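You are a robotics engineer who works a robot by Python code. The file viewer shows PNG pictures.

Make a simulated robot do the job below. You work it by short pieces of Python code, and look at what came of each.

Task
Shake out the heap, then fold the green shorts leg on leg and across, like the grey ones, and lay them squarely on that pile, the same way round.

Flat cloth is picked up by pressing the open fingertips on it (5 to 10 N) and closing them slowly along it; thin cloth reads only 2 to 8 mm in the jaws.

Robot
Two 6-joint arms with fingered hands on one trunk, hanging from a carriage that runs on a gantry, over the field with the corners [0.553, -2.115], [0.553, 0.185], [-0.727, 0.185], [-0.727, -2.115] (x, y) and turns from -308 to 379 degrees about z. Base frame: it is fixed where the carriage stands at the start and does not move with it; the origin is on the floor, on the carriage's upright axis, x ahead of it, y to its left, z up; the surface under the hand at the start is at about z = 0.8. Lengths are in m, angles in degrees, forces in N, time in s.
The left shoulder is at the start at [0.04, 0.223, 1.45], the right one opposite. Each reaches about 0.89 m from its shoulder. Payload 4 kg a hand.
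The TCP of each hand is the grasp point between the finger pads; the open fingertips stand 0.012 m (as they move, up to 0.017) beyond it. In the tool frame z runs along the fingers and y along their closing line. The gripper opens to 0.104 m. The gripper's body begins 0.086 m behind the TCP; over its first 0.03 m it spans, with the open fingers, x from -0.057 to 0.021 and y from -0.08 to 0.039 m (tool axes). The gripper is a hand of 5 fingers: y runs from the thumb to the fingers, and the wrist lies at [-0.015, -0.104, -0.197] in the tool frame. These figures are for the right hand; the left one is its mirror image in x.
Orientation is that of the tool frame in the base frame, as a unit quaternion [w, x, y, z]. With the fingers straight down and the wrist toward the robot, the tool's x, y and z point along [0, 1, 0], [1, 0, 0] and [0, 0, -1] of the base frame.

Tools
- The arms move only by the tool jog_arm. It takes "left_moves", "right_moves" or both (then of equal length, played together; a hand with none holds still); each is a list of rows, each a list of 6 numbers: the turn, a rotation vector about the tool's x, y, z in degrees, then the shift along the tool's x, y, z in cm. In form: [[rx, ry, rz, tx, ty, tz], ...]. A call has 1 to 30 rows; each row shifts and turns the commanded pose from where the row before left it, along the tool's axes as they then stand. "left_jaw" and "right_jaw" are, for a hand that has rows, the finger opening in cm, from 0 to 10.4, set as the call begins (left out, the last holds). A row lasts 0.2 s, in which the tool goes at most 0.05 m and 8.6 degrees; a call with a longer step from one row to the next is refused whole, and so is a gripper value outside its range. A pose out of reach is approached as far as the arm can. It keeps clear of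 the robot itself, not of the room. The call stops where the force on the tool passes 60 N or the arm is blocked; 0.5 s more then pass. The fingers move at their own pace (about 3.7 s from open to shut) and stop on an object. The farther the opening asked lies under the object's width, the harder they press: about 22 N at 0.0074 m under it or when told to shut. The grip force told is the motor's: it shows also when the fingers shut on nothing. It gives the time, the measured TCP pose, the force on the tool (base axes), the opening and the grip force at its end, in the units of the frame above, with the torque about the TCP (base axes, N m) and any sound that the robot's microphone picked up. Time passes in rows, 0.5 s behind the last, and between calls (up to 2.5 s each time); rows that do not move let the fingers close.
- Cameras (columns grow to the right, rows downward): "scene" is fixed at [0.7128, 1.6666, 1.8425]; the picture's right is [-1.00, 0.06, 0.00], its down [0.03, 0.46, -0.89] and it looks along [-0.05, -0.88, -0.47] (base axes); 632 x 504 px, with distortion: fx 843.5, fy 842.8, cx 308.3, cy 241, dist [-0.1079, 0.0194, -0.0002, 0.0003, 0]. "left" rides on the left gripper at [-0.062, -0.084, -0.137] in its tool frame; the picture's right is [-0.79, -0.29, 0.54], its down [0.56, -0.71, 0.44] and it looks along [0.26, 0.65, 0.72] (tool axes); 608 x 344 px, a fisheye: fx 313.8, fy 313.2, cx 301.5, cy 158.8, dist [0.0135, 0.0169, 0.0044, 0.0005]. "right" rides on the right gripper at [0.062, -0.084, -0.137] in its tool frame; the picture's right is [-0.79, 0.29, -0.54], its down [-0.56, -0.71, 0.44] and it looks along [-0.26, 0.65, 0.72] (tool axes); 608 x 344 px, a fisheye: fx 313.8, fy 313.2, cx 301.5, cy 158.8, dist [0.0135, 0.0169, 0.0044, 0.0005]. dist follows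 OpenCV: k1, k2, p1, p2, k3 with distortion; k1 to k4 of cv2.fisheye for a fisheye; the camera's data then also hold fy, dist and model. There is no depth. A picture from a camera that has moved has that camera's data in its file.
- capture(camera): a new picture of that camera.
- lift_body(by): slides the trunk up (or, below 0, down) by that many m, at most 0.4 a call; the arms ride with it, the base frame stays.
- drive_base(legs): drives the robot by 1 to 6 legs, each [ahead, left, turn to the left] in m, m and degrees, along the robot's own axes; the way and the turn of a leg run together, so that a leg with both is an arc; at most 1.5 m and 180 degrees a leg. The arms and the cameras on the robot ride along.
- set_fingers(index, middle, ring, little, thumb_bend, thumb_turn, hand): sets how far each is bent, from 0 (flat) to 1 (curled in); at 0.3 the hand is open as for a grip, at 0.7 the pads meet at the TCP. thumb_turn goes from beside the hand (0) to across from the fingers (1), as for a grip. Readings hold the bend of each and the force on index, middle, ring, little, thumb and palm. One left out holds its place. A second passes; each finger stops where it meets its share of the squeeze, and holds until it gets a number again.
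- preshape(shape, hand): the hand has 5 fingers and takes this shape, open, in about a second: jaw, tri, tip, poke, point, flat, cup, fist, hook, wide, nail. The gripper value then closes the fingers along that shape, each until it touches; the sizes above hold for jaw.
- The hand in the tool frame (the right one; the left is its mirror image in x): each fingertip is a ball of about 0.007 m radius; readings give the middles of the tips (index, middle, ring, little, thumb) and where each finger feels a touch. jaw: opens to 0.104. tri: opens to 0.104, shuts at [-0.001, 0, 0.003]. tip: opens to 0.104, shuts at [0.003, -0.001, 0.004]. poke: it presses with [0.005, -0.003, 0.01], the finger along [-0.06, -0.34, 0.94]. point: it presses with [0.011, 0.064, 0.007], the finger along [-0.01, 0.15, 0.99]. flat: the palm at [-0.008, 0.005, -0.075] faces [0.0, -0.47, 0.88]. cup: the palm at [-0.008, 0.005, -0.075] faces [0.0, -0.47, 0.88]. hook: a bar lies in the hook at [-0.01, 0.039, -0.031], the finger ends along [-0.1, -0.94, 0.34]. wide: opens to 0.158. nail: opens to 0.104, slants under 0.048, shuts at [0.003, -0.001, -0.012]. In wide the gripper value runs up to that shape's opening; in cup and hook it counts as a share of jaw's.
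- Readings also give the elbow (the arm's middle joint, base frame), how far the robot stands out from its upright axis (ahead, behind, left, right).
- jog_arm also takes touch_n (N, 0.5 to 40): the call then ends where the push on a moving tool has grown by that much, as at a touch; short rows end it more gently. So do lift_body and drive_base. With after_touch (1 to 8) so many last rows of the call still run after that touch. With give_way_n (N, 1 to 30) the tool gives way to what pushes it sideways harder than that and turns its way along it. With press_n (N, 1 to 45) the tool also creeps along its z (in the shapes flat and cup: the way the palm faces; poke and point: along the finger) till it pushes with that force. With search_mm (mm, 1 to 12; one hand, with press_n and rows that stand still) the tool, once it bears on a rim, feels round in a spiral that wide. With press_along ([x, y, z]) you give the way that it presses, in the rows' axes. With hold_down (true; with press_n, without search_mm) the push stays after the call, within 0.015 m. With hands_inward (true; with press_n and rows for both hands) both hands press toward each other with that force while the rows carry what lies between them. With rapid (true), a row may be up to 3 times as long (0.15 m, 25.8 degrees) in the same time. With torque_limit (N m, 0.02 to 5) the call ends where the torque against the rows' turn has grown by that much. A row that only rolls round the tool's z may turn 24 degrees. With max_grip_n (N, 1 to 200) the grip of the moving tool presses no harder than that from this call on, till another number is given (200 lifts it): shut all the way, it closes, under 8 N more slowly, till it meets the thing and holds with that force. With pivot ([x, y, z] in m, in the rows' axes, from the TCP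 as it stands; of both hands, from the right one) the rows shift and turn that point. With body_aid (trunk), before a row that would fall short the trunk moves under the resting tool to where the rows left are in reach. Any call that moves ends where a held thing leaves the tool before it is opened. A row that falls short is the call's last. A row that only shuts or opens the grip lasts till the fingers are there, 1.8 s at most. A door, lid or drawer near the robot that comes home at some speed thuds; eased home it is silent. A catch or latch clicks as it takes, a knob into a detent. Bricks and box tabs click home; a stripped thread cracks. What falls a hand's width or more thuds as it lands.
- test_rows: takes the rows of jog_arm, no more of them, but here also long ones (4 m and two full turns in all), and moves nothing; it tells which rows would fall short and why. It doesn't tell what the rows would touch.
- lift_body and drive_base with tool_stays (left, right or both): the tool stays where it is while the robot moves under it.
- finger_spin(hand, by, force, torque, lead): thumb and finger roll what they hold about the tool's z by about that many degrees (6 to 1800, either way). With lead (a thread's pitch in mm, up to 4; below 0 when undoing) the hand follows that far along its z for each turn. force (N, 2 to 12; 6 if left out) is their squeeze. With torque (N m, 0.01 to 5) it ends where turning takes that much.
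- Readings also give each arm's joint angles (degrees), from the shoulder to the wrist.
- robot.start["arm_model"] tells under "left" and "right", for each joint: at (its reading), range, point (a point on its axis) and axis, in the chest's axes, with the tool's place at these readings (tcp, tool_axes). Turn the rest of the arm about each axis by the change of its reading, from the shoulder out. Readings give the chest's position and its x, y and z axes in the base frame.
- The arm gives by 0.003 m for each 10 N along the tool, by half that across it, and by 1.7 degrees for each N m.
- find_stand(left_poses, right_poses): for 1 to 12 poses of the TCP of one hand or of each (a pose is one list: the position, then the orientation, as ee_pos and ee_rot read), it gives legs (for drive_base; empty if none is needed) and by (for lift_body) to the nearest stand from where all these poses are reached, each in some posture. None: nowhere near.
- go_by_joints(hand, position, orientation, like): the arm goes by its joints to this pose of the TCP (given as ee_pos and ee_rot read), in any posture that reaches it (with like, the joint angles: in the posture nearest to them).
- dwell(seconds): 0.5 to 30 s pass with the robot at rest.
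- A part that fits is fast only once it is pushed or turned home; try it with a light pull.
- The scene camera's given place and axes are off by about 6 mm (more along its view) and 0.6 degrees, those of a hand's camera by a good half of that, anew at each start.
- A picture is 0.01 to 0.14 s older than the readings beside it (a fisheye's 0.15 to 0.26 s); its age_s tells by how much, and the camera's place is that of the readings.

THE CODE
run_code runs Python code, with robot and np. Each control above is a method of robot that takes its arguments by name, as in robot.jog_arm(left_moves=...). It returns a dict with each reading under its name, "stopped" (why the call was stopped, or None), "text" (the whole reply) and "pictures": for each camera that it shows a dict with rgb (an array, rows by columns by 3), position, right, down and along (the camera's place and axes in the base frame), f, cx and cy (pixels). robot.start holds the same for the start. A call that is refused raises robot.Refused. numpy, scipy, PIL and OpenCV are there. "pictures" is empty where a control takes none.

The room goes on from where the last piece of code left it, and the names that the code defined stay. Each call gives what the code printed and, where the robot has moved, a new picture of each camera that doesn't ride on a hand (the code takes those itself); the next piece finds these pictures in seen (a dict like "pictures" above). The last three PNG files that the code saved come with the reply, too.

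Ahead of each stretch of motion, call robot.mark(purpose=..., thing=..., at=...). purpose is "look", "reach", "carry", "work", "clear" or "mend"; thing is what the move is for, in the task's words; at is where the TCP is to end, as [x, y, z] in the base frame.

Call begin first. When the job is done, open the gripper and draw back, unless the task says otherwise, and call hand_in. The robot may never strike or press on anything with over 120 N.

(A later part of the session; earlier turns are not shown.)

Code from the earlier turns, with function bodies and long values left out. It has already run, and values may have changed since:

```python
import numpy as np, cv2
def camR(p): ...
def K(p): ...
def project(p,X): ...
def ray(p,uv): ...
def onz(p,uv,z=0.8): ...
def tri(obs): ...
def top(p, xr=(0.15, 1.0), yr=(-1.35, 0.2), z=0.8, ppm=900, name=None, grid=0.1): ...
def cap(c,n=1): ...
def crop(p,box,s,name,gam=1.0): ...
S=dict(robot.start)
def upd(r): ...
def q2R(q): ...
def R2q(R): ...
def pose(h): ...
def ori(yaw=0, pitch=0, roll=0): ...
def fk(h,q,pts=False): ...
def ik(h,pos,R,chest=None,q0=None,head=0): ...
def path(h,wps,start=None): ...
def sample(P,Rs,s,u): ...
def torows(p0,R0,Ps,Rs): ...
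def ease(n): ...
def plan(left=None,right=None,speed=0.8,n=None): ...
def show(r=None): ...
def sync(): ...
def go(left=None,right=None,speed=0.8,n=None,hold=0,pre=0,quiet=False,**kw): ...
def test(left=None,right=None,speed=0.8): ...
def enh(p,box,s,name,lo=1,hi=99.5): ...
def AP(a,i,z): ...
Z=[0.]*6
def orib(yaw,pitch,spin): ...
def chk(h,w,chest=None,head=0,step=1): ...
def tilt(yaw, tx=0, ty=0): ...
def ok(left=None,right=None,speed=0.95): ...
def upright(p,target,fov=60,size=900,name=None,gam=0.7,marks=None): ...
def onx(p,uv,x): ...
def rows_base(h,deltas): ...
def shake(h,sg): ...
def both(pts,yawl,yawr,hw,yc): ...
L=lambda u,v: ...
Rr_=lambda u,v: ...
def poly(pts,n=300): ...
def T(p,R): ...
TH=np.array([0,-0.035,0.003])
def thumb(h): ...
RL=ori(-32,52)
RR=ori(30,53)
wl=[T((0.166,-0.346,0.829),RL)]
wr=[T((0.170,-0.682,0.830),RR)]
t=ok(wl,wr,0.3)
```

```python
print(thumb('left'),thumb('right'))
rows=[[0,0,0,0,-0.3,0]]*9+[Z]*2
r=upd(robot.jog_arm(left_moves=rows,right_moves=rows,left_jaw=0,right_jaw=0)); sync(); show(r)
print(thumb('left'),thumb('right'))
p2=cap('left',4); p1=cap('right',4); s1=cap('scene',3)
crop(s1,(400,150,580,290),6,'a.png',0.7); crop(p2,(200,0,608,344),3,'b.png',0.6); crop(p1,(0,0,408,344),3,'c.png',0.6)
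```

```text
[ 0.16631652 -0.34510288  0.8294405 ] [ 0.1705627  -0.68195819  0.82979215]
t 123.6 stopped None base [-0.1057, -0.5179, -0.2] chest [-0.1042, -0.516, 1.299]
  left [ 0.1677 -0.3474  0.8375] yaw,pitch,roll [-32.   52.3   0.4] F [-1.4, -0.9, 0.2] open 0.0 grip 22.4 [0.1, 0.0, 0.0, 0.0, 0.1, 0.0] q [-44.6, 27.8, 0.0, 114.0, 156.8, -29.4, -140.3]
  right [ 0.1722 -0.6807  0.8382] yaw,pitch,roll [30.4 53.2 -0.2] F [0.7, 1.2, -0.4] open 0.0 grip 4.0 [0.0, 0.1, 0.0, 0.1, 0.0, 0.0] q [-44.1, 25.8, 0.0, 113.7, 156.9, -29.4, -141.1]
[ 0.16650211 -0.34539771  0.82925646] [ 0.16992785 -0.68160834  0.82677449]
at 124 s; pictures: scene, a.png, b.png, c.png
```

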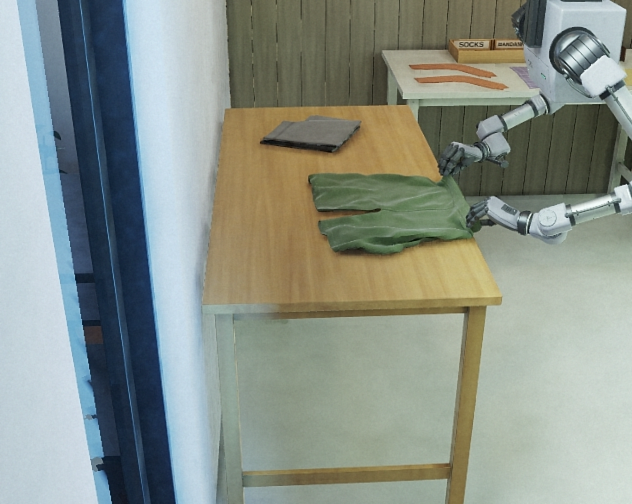

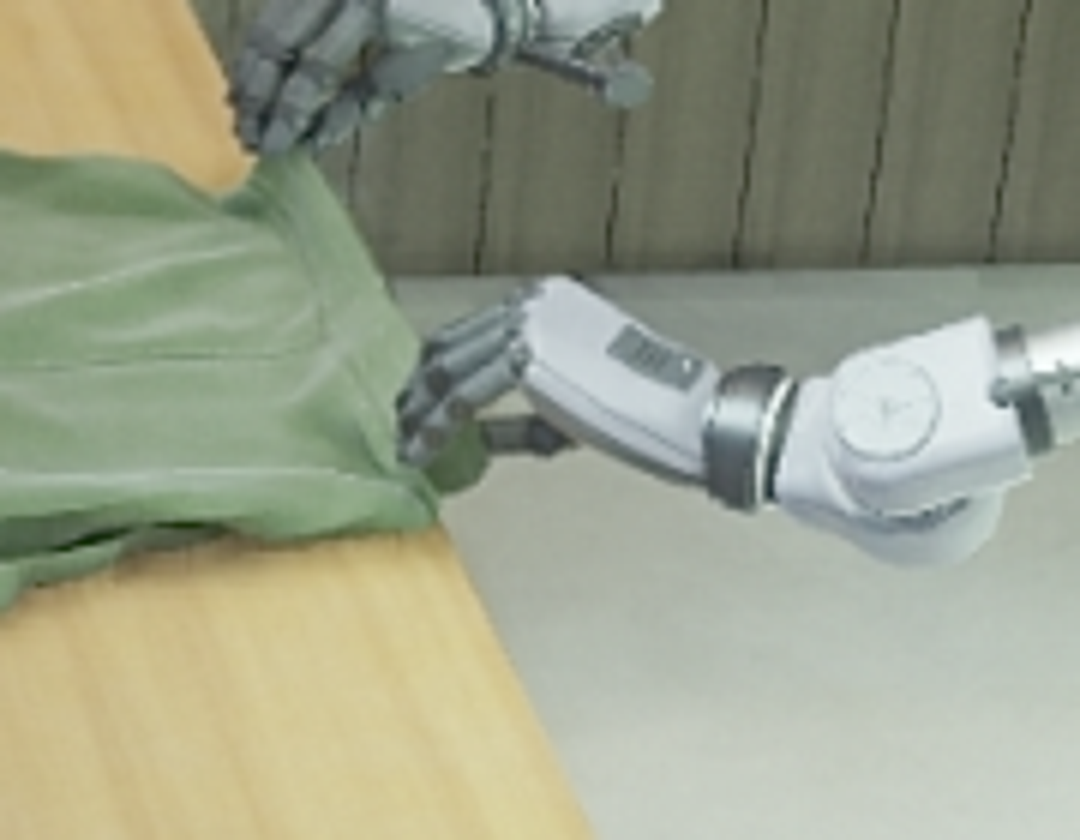

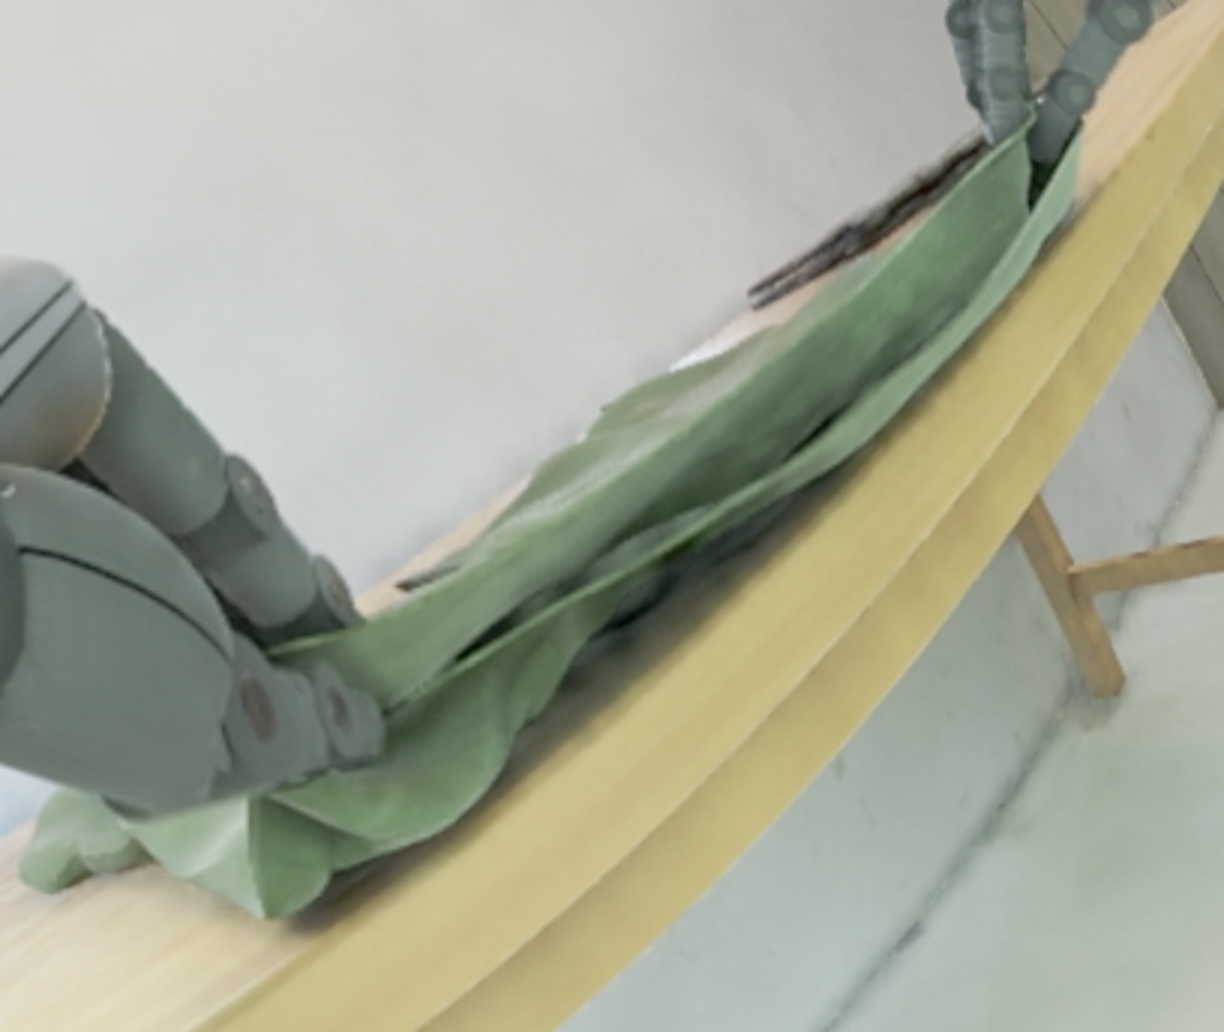

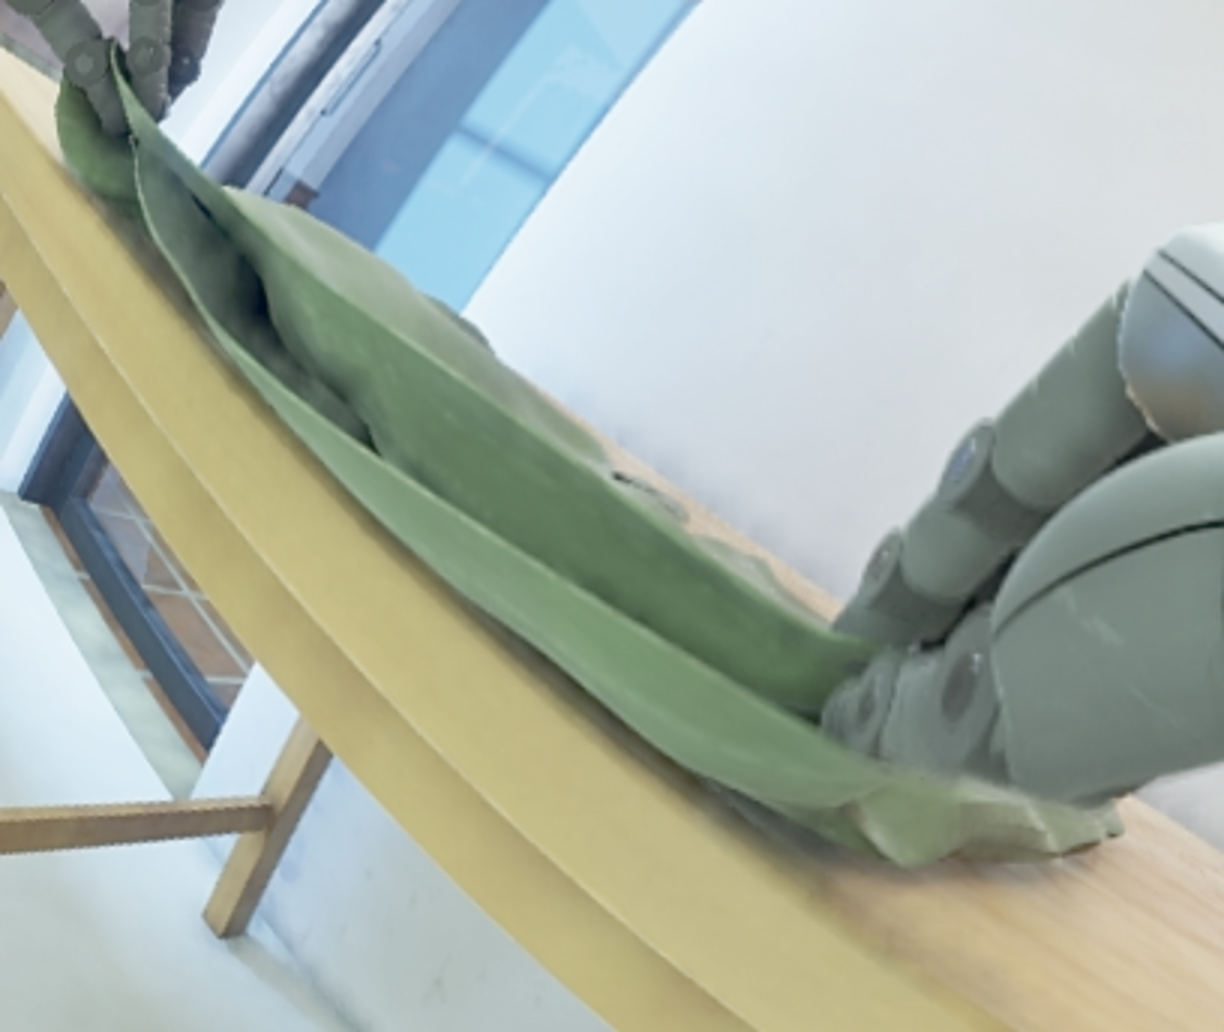

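```python
yc=-0.514; hw=0.169
def both2(pts,hw,yc):
    return [((x,yc+hw,z),ori(-yw,p)) for x,z,p,yw in pts],[((x,yc-hw,z),ori(yw,p)) for x,z,p,yw in pts]
wl,wr=both2([(0.20,0.875,42,34),(0.32,1.0,32,36),(0.50,1.19,32,36),(0.62,1.32,34,36)],hw,yc)
t=ok(wl,wr,0.7); print(t); chk('left',wl,step=3)
if t=='OK':
    robot.mark(purpose='work',thing='green shorts, lift and shake out',at=[0.62,yc+hw,1.32])
    go(left=wl,right=wr,speed=0.7,pre=1)
    s1=cap('scene'); p2=cap('left'); p1=cap('right')
    crop(s1,(200,0,460,260),4,'a.png',0.7); crop(p2,(0,0,608,344),2,'b.png',0.7); crop(p1,(0,0,608,344),2,'c.png',0.7)
```

```text
OK
left 0 [ 0.177 -0.346  0.849] [ -45.   30.    0.  120.  149.  -22. -131.] 0.0
left 3 [ 0.253 -0.345  0.931] [-34.  14.   0. 141.  50. -39. -38.] 0.0
left 6 [ 0.346 -0.345  1.027] [ -6.  10.   0. 142.  39. -70. -18.] 0.0
left 9 [ 0.435 -0.345  1.121] [ 20.   8.   0. 131.  39. -85. -12.] 0.0
left 12 [ 0.524 -0.345  1.216] [ 43.   5.   0. 113.  38. -90. -12.] 0.0
left 15 [ 0.607 -0.345  1.306] [ 63.   4.   0.  89.  37. -86. -16.] 0.0
left 16 [ 0.62  -0.345  1.32 ] [ 66.   3.   0.  85.  37. -85. -17.] 0.0
21 rows
t 129.3 stopped None base [-0.1057, -0.5179, -0.2] chest [-0.1043, -0.516, 1.2989]
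  left [ 0.621  -0.3455  1.3198] yaw,pitch,roll [-35.9  33.6  -0.3] F [-0.6, -4.3, -1.6] open 0.0 grip 22.1 [0.0, 0.1, 0.1, 0.1, 0.0, 0.0] q [66.4, 3.4, 0.0, 84.1, 37.3, -85.2, -16.8]
  right [ 0.6207 -0.6847  1.3189] yaw,pitch,roll [35.5 33.5  0.3] F [0.3, 4.6, -1.4] open 0.0 grip 22.4 [0.0, 0.1, 0.1, 0.0, 0.0, 0.0] q [66.2, 2.8, 0.0, 84.5, 36.1, -85.3, -16.6]
at 130 s; pictures: scene, a.png, b.png, c.png
```

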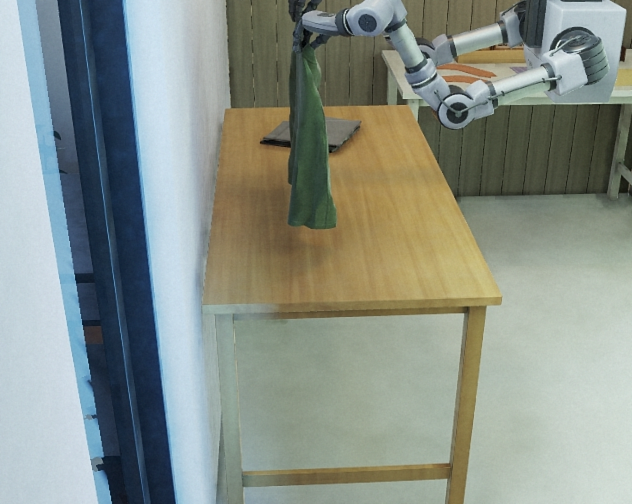

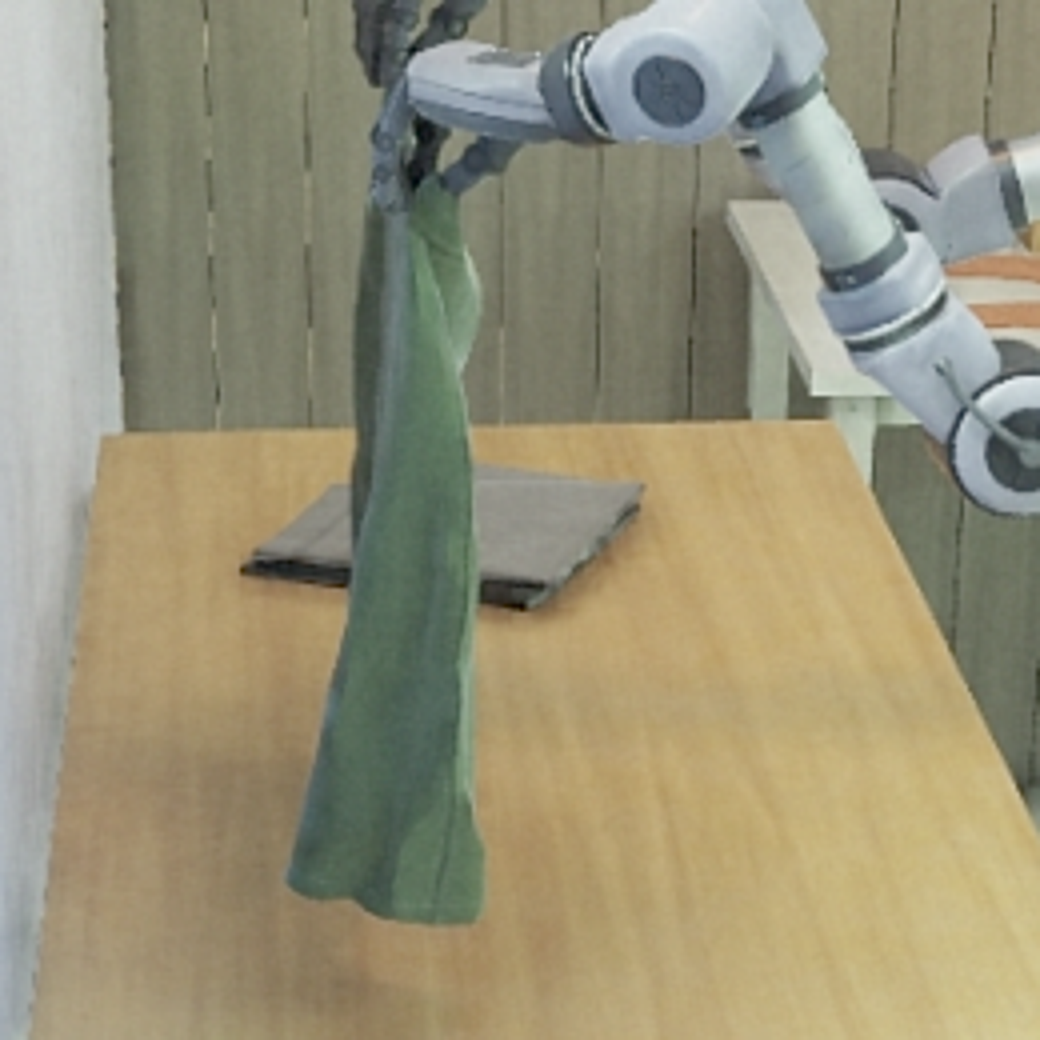

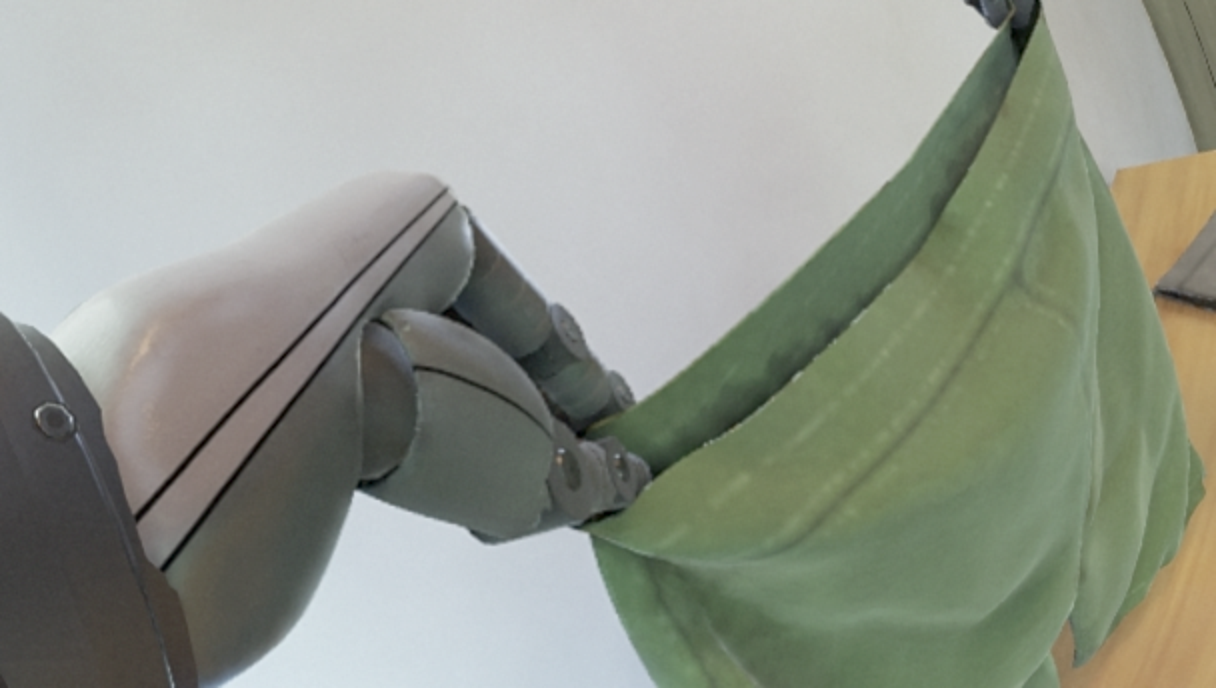

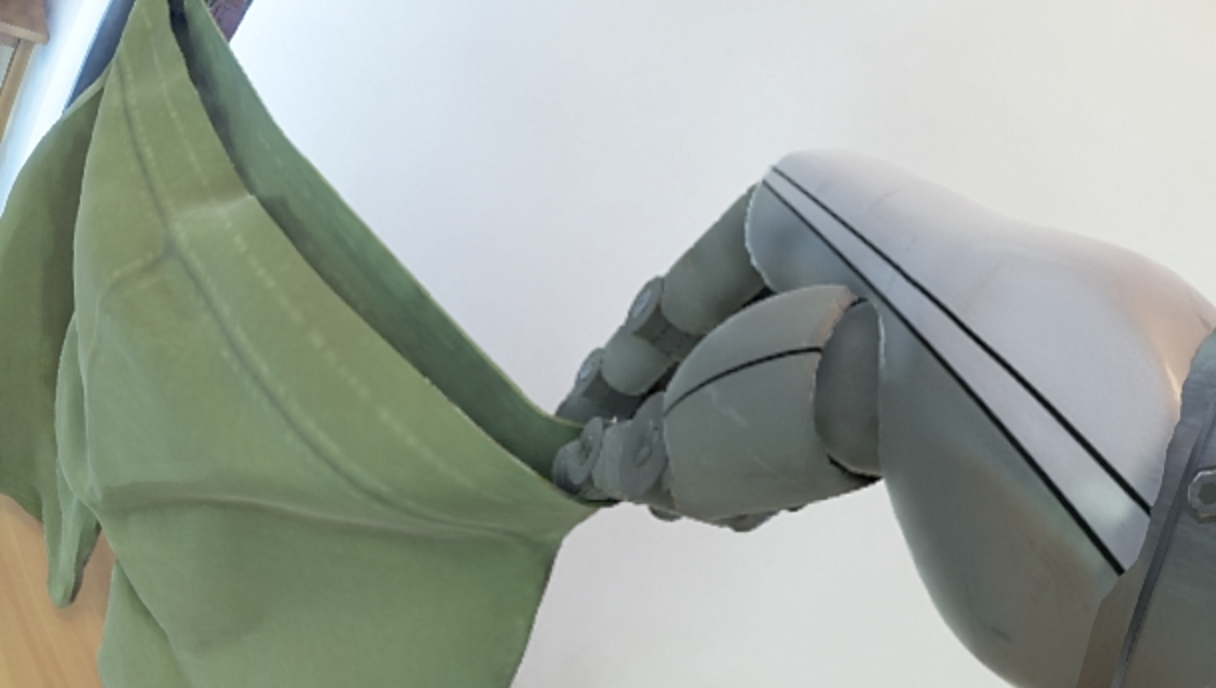

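```python
wl,wr=both2([(0.635,1.29,34,36),(0.60,1.215,33,36),(0.40,1.015,32,36),(0.23,0.875,36,36),(0.150,0.828,42,35)],hw-0.001,yc)
t=ok(wl,wr,0.75); print(t)
if t=='OK':
    robot.mark(purpose='work',thing='green shorts, lay them out flat',at=[0.15,yc+hw,0.828])
    go(left=wl,right=wr,speed=0.75)
    s1=cap('scene',4); p2=cap('left',3); p1=cap('right',3)
    top(s1,(0.05,0.85),(-1.0,-0.1),z=0.81,ppm=1200,name='a.png'); crop(p2,(0,0,608,344),2,'b.png',0.7); crop(s1,(290,160,500,265),6,'c.png',0.7)
```

```text
OK
19 rows
t 136.7 stopped None base [-0.1057, -0.5179, -0.2] chest [-0.1039, -0.516, 1.299]
  left [ 0.1505 -0.3467  0.8278] yaw,pitch,roll [-34.7  41.9  -0.3] F [-0.5, -1.2, -0.2] open 0.0 grip 21.8 [0.1, 0.0, 0.0, 0.0, 0.1, 0.0] q [-48.9, 27.2, 0.0, 125.7, 120.2, -18.7, -106.1]
  right [ 0.1504 -0.6824  0.8272] yaw,pitch,roll [34.4 42.   0.2] F [1.3, 1.8, -0.1] open 0.0 grip 22.2 [0.1, 0.1, 0.0, 0.0, 0.0, 0.0] q [-48.9, 25.5, 0.0, 126.0, 116.9, -19.2, -104.2]
at 137 s; pictures: scene, a.png, b.png, c.png
```

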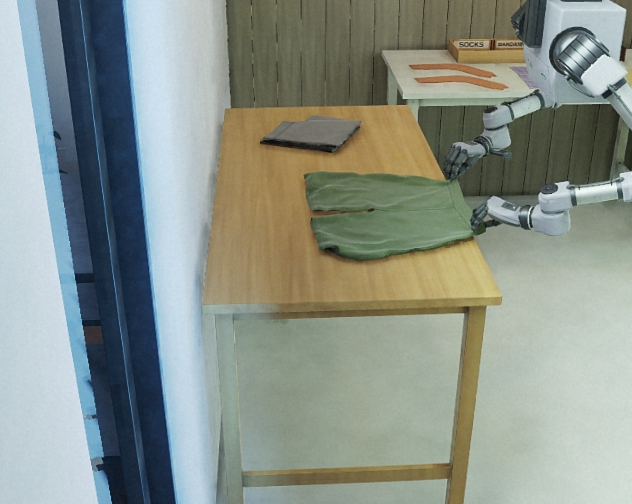

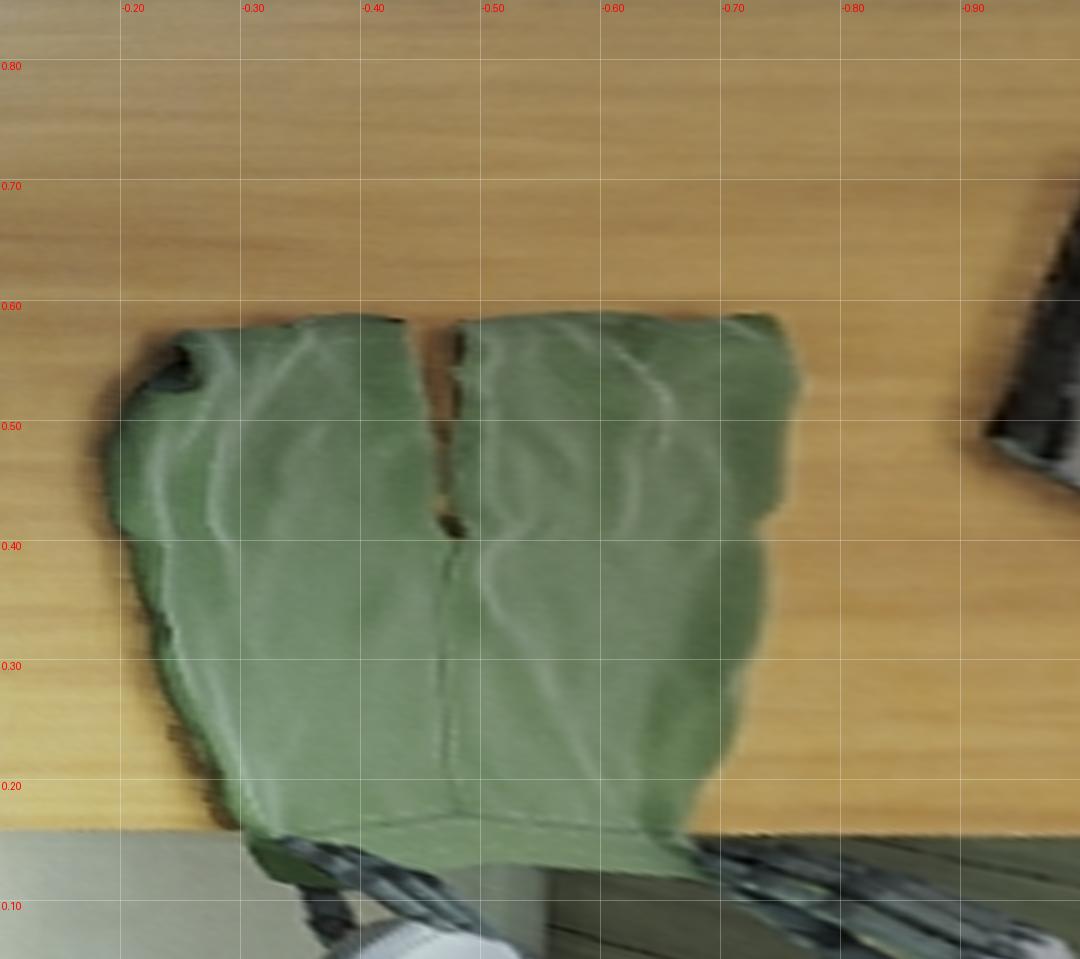

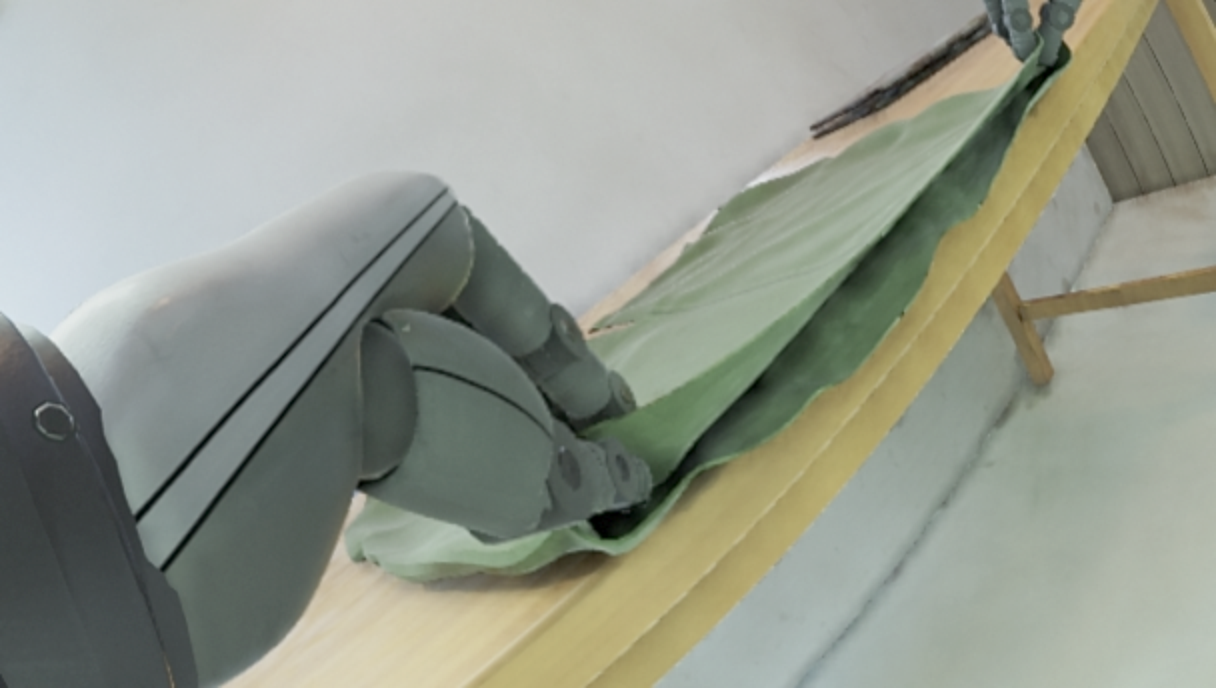

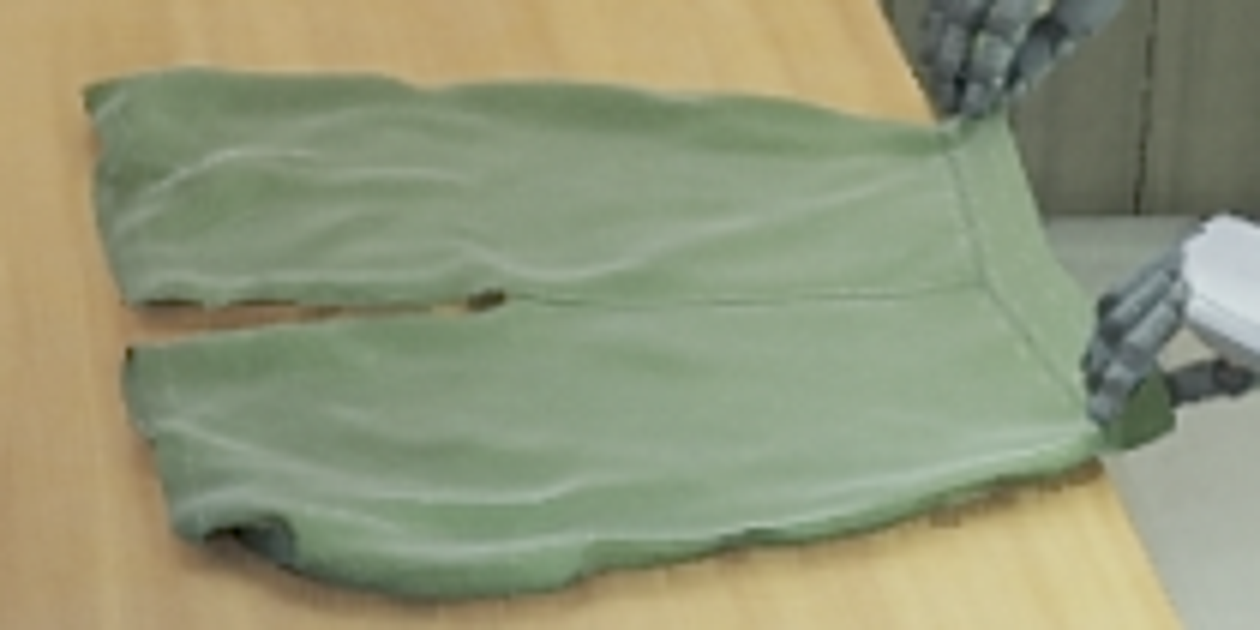

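```python
robot.mark(purpose='clear',thing='green shorts, right waistband corner',at=[0.11,-0.70,0.87])
r=upd(robot.jog_arm(right_moves=[[0,0,0,0,0,0]],right_jaw=3.0))
wr=[((0.118,-0.70,0.83),ori(34,44)),((0.11,-0.71,0.88),ori(32,38)),((0.20,-0.76,0.99),ori(20,15)),((0.36,-0.82,1.06),ori(5,0))]
t=ok(right=wr,speed=0.7); print(t); chk('right',wr,step=2)
```

```text
right hand would fall short: row 3, 4, 5, 6, 7, 8, 9, 10, 13, 14 (row 3: joint 4 at its end (1 is at the shoulder); short by 0.033 m and 4.0 degrees; another posture of t
right 0 [ 0.13  -0.692  0.829] [ -51.   33.    0.  121.  149.  -20. -131.] 0.0
right 1 [ 0.115 -0.703  0.837] [ -54.   38.    0.  121.  164.  -21. -144.] 2.6
right 2 [ 0.11  -0.711  0.882] [-64.  36.   0. 142.  95.  -2. -80.] 3.9
right 3 [ 0.122 -0.722  0.916] [ -61.   54.    0.  144.  131.   13. -101.] 23.8
right 4 [ 0.148 -0.736  0.947] [ -50.   69.    0.  144.  164.   23. -114.] 44.9
right 5 [ 0.179 -0.751  0.975] [-44.  89.   0. 144. 164.  28. -91.] 55.5
right 6 [ 0.209 -0.764  0.997] [-41. 114.   0. 144. 164.  32. -65.] 56.0
right 7 [ 0.24  -0.778  1.016] [-41. 138.   0. 144. 164.  37. -40.] 46.2
right 8 [ 0.274 -0.791  1.033] [-40. 147.   0. 144. 164.  41. -30.] 35.7
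right 9 [ 0.311 -0.804  1.047] [-36. 147.   0. 138. 164.  32. -25.] 42.3
right 10 [ 0.342 -0.814  1.056] [-34. 147.   0. 131. 164.  19. -21.] 44.8
right 11 [ 0.36 -0.82  1.06] [-34. 147.   0. 127. 164.  15. -19.] 45.8
at 138 s; pictures: scene
```

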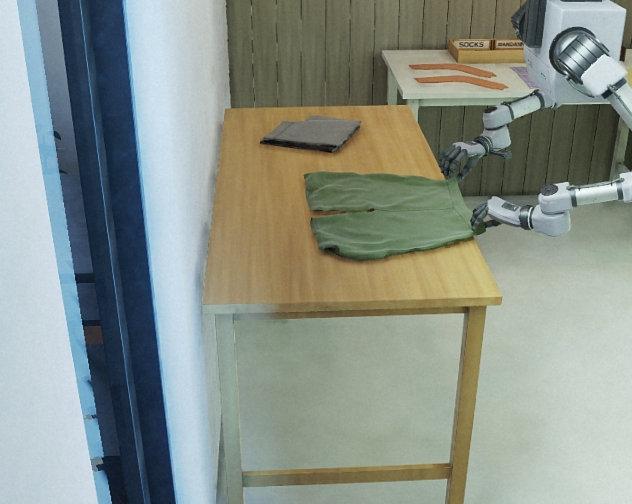

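```python
wr=[((0.118,-0.688,0.829),ori(28,41)),((0.118,-0.685,0.872),ori(25,33)),((0.23,-0.705,0.915),ori(18,24)),((0.35,-0.765,0.97),ori(8,10)),((0.43,-0.81,1.03),ori(0,0))]
t=ok(right=wr,speed=0.65); print(t); chk('right',wr,step=2)
if t=='OK':
    go(right=wr,speed=0.65,right_jaw=4.5)
    pa=cap('right',8); s1=cap('scene',3)
    crop(pa,(0,0,408,344),3,'a.png',0.8); top(pa,(0.15,0.75),(-0.95,-0.30),z=0.81,ppm=1600,name='b.png',grid=0.05); crop(s1,(290,160,500,265),6,'c.png',0.7)
```

```text
right hand would fall short: row 3, 4, 5, 6, 7, 8, 9, 11, 12, 13, 14, 15, 16, 17, 18 (row 3: the arm can't take that pose from this posture; short by 0.007 m and 2.0 degr
right 0 [ 0.133 -0.685  0.828] [ -52.   29.    0.  125.  134.  -17. -120.] 0.0
right 2 [ 0.118 -0.686  0.861] [ -58.   35.    0.  133.  164.   -2. -145.] 3.1
right 3 [ 0.125 -0.686  0.882] [ -58.   39.    0.  140.  164.    9. -142.] 3.6
right 4 [ 0.156 -0.691  0.895] [ -54.   43.    0.  142.  164.   17. -136.] 13.2
right 5 [ 0.197 -0.698  0.905] [ -49.   48.    0.  143.  164.   23. -130.] 29.3
right 6 [ 0.233 -0.706  0.916] [ -44.   53.    0.  143.  164.   27. -123.] 45.0
right 7 [ 0.263 -0.717  0.929] [ -41.   61.    0.  143.  164.   30. -114.] 59.6
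right 8 [ 0.292 -0.732  0.941] [-38.  74.   0. 142. 164.  32. -99.] 73.0
right 9 [ 0.321 -0.748  0.954] [-57. 147.   0. 140. 149.  60. -23.] 53.8
right 10 [ 0.348 -0.764  0.969] [-52. 147.   0. 136. 153.  50. -20.] 55.4
right 11 [ 0.374 -0.778  0.985] [-48. 147.   0. 132. 155.  41. -17.] 58.0
right 12 [ 0.4   -0.792  1.004] [-44. 147.   0. 127. 157.  31. -14.] 61.7
right 13 [ 0.419 -0.804  1.02 ] [-42. 147.   0. 123. 157.  24. -10.] 65.4
right 14 [ 0.43 -0.81  1.03] [-41. 147.   0. 120. 155.  20.  -7.] 67.7
at 138 s; pictures: scene
```

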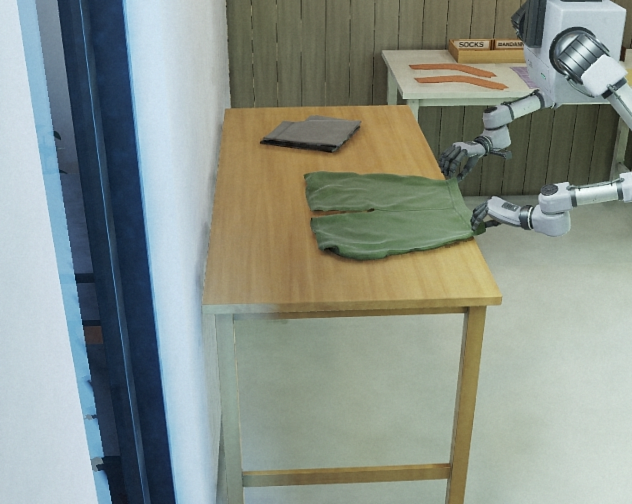

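```python
for wr in ([((0.122,-0.676,0.83),ori(34,37)),((0.125,-0.668,0.875),ori(31,26)),((0.25,-0.695,0.905),ori(20,15)),((0.36,-0.75,0.955),ori(8,6)),((0.44,-0.80,1.02),ori(0,0))],):
    t=ok(right=wr,speed=0.65); print(t); chk('right',wr,step=1)
if t=='OK':
    go(right=wr,speed=0.65,right_jaw=4.5)
    pa=cap('right',8); s1=cap('scene',3)
    crop(pa,(0,0,408,344),3,'a.png',0.8); top(pa,(0.15,0.75),(-0.95,-0.30),z=0.81,ppm=1600,name='b.png',grid=0.05); crop(s1,(290,160,500,265),6,'c.png',0.7)
```

```text
right hand would fall short: row 4, 5, 6, 8, 9, 10, 11, 12, 13, 14, 15, 16, 17, 18 (row 4: joint 3 at its end (1 is at the shoulder); short by 0.007 m and 2.0 degrees; an
right 0 [ 0.13  -0.679  0.829] [-53.  23.   0. 130. 105. -19. -96.] 0.0
right 1 [ 0.122 -0.674  0.835] [-55.  13.   0. 135.  76. -25. -75.] 0.0
right 2 [ 0.124 -0.669  0.865] [-56.   1.   0. 143.  52. -37. -59.] 0.0
right 3 [ 0.131 -0.669  0.881] [-54.  -3.   0. 144.  45. -41. -54.] 16.3
right 4 [ 0.16  -0.674  0.889] [-46.  -9.   0. 144.  34. -50. -46.] 19.1
right 5 [ 0.202 -0.683  0.895] [-35. -15.   0. 144.  21. -62. -40.] 9.1
right 6 [ 0.243 -0.693  0.903] [-26. -17.   0. 142.  12. -71. -34.] 0.0
right 7 [ 0.274 -0.704  0.913] [-18. -16.   0. 140.   7. -76. -27.] 0.0
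right 8 [ 0.304 -0.718  0.926] [-10. -13.   0. 136.   4. -81. -21.] 0.0
right 9 [ 0.333 -0.734  0.94 ] [ -3.  -9.   0. 133.   2. -86. -15.] 0.0
right 10 [ 0.36  -0.75   0.955] [  4.  -6.   0. 129.   1. -90. -10.] 0.0
right 11 [ 0.386 -0.765  0.973] [ 11.  -3.   0. 125.   1. -94.  -5.] 0.0
right 12 [ 0.411 -0.781  0.992] [ 17.   0.   0. 120.   2. -98.  -2.] 0.0
right 13 [ 0.43  -0.793  1.01 ] [  22.    2.    0.  116.    3. -101.    0.] 0.0
right 14 [ 0.44 -0.8   1.02] [  25.    3.    0.  114.    3. -102.    1.] 0.0
at 138 s; pictures: scene
```

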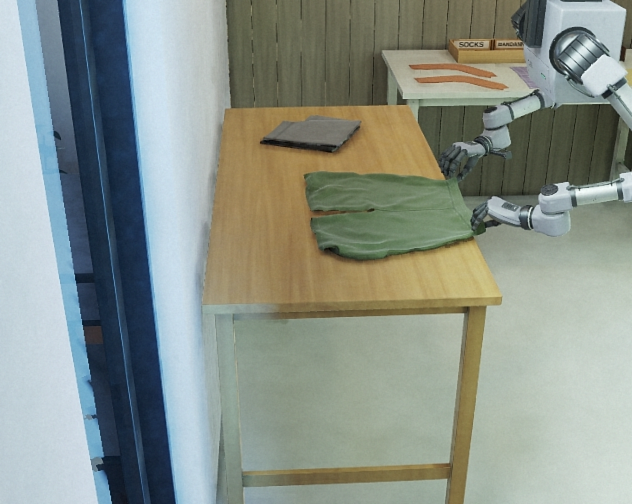

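```python
for wr in ([((0.124,-0.672,0.83),ori(35,39)),((0.13,-0.664,0.872),ori(36,36)),((0.25,-0.70,0.895),ori(27,26)),((0.36,-0.765,0.945),ori(12,12)),((0.44,-0.81,1.02),ori(0,0))],):
    t=ok(right=wr,speed=0.65); print(t); chk('right',wr,step=1)
if t=='OK':
    go(right=wr,speed=0.65,right_jaw=4.5)
    pa=cap('right',8); s1=cap('scene',3)
    crop(pa,(0,0,408,344),3,'a.png',0.8); top(pa,(0.15,0.75),(-0.95,-0.30),z=0.81,ppm=1600,name='b.png',grid=0.05); crop(s1,(290,160,500,265),6,'c.png',0.7)
```

```text
OK
right 0 [ 0.13  -0.676  0.829] [ -52.   23.    0.  129.  110.  -20. -100.] 0.0
right 1 [ 0.125 -0.668  0.844] [-55.  17.   0. 135.  86. -23. -82.] 0.0
right 2 [ 0.134 -0.664  0.875] [-55.  10.   0. 142.  66. -30. -65.] 0.0
right 3 [ 0.162 -0.671  0.883] [-50.   4.   0. 143.  52. -37. -54.] 0.0
right 4 [ 0.203 -0.683  0.888] [-42.   2.   0. 142.  41. -44. -43.] 0.0
right 5 [ 0.243 -0.697  0.893] [-33.   1.   0. 140.  32. -50. -34.] 0.0
right 6 [ 0.274 -0.712  0.903] [-25.   0.   0. 138.  25. -58. -26.] 0.0
right 7 [ 0.304 -0.729  0.915] [-18.   1.   0. 136.  19. -65. -18.] 0.0
right 8 [ 0.333 -0.748  0.929] [-10.   2.   0. 134.  15. -72. -12.] 0.0
right 9 [ 0.36  -0.765  0.945] [ -2.   3.   0. 130.  11. -80.  -8.] 0.0
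right 10 [ 0.386 -0.78   0.964] [  6.   4.   0. 126.   9. -87.  -3.] 0.0
right 11 [ 0.411 -0.794  0.987] [ 15.   5.   0. 121.   8. -94.  -0.] 0.0
right 12 [ 0.43  -0.804  1.008] [  21.    5.    0.  117.    6. -100.    1.] 0.0
right 13 [ 0.44 -0.81  1.02] [  25.    5.    0.  114.    5. -102.    2.] 0.0
17 rows
t 141.9 stopped None base [-0.1057, -0.5179, -0.2] chest [-0.1042, -0.5159, 1.299]
  left [ 0.1504 -0.3464  0.8278] yaw,pitch,roll [-35.3  42.   -0.2] F [-0.5, -0.1, 0.0] open 0.0 grip 22.4 [0.0, 0.1, 0.1, 0.0, 0.0, 0.0] q [-48.7, 27.6, 0.0, 125.6, 120.3, -19.1, -106.0]
  right [ 0.44   -0.8118  1.0187] yaw,pitch,roll [-0.5 -0.2  0.2] F [0.3, 0.1, 0.4] open 0.0428 grip 0.1 [0.0, 0.0, 0.0, 0.0, 0.0, 0.0] q [25.1, 5.8, 0.0, 113.9, 5.7, -102.1, 2.8]
at 142 s; pictures: scene, a.png, b.png, c.png
```

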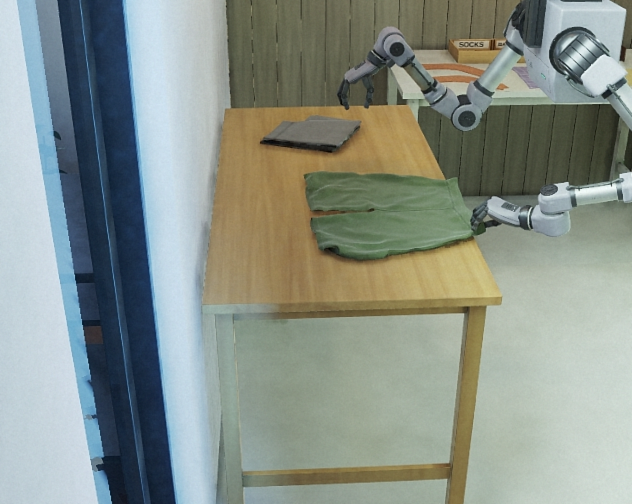

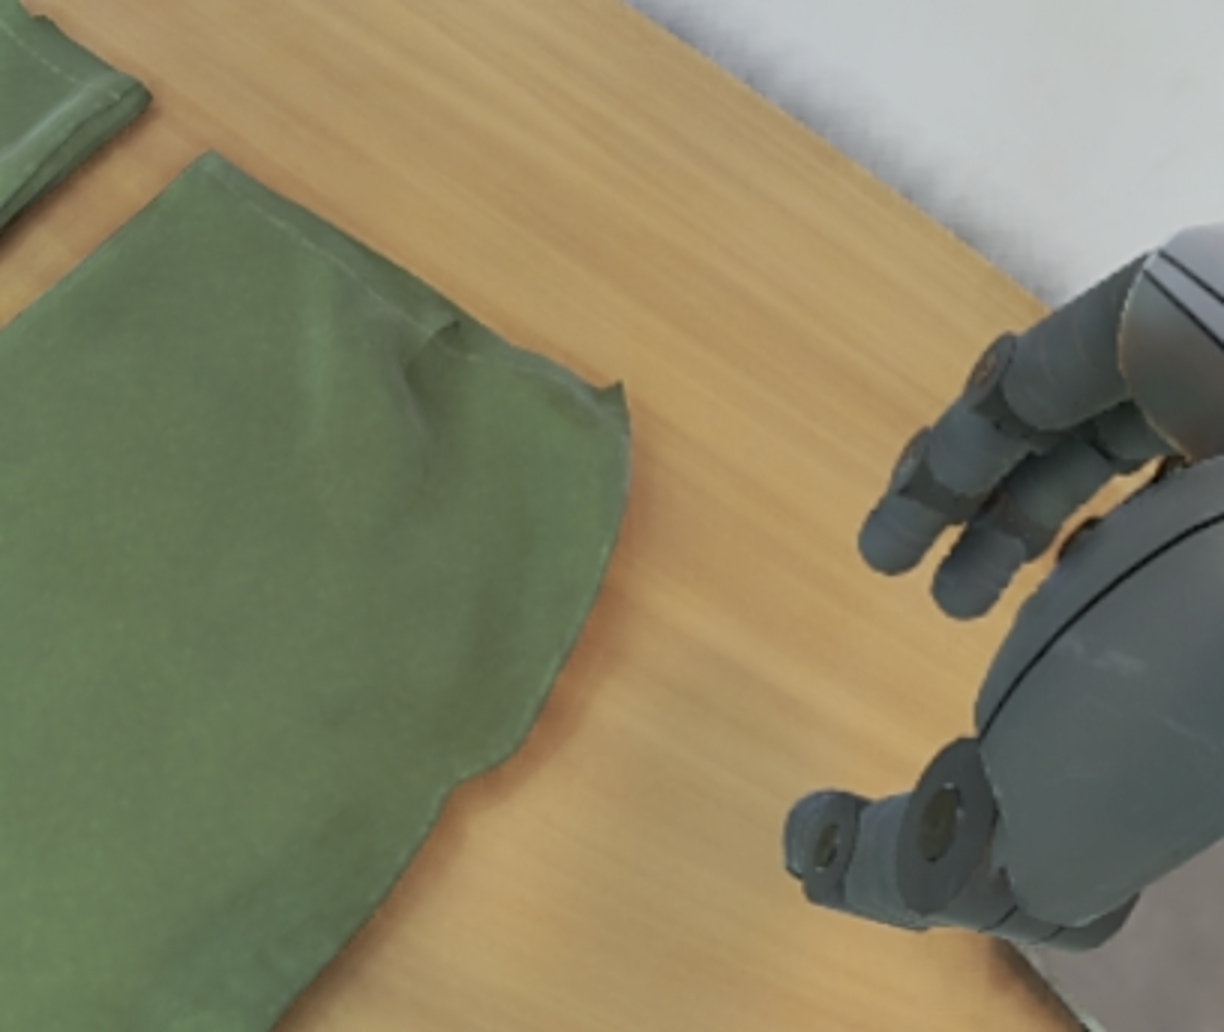

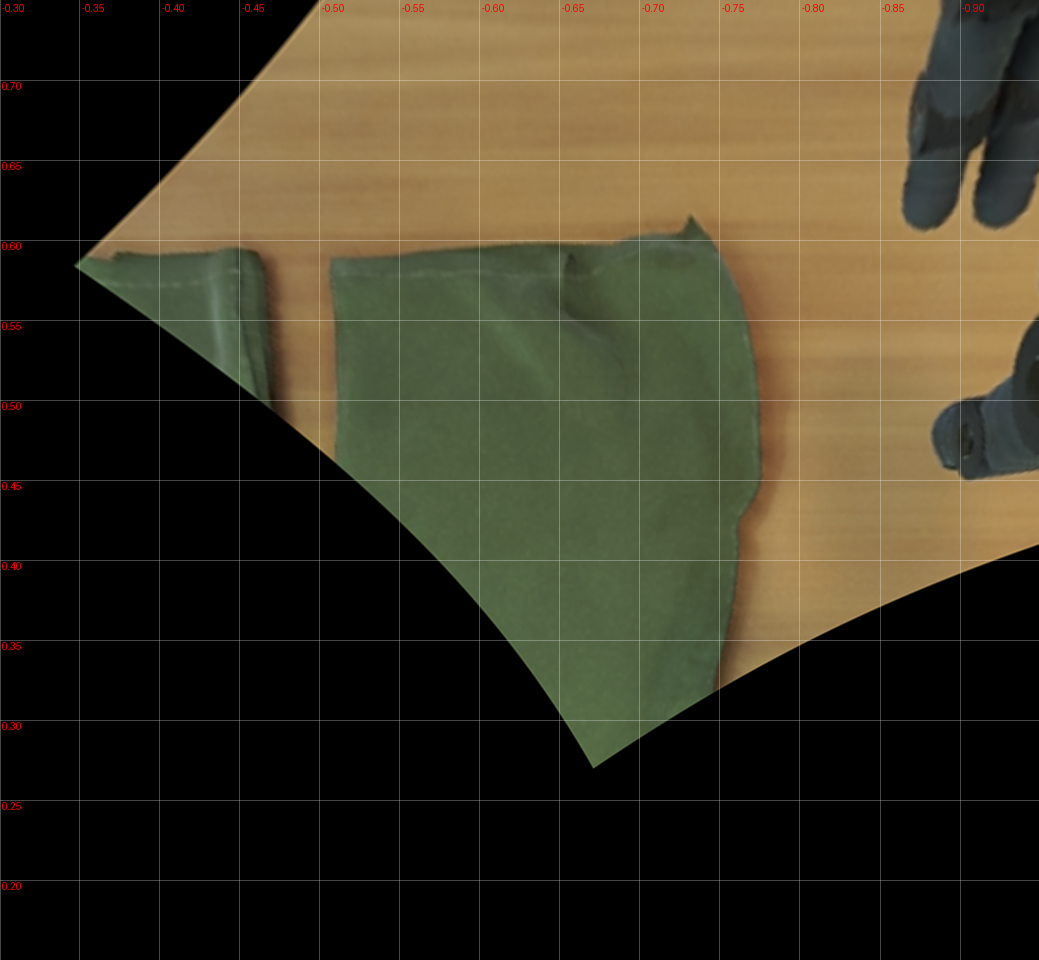

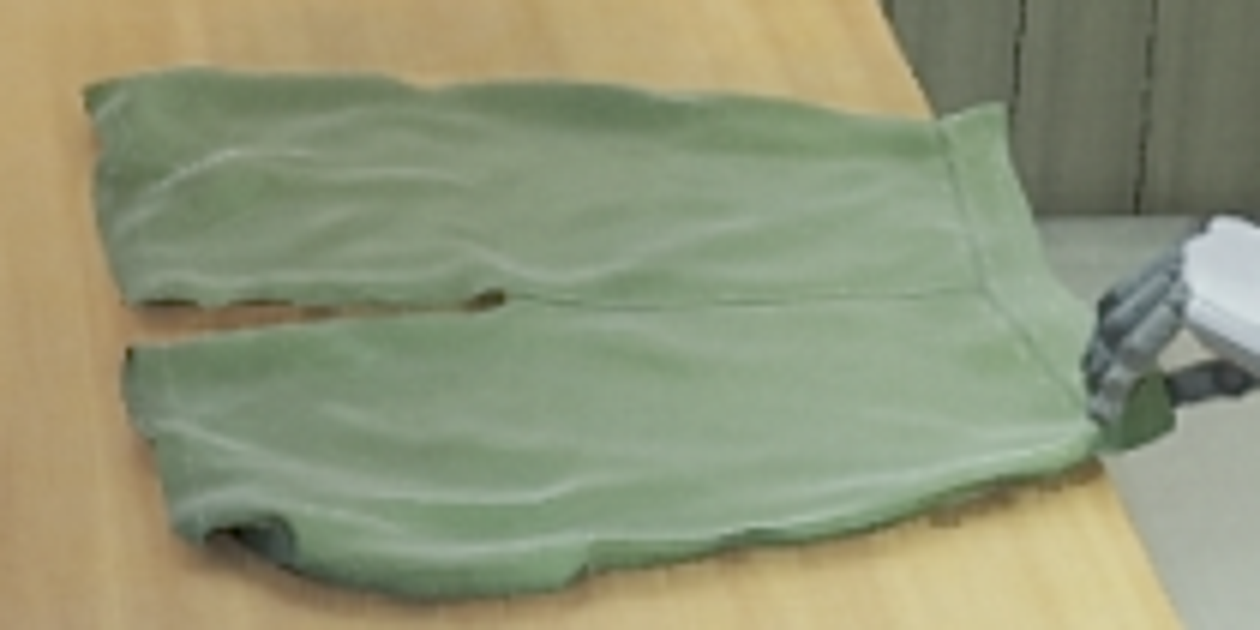

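```python
wr=[((0.545,-0.765,0.89),ori(18,0))]
print(ok(right=wr+[((0.57,-0.74,0.812),ori(20))]))
robot.mark(purpose='reach',thing='green shorts, right hem corner',at=[0.568,-0.738,0.815])
go(right=wr,speed=0.7,right_jaw=4.0,quiet=True)
pb=cap('right',8)
enh(pb,(100,90,320,330),4.5,'a.png'); top(pb,(0.44,0.68),(-0.84,-0.58),z=0.815,ppm=4000,name='b.png',grid=0.02)
```

```text
OK
at 143 s; pictures: scene, a.png, b.png
```

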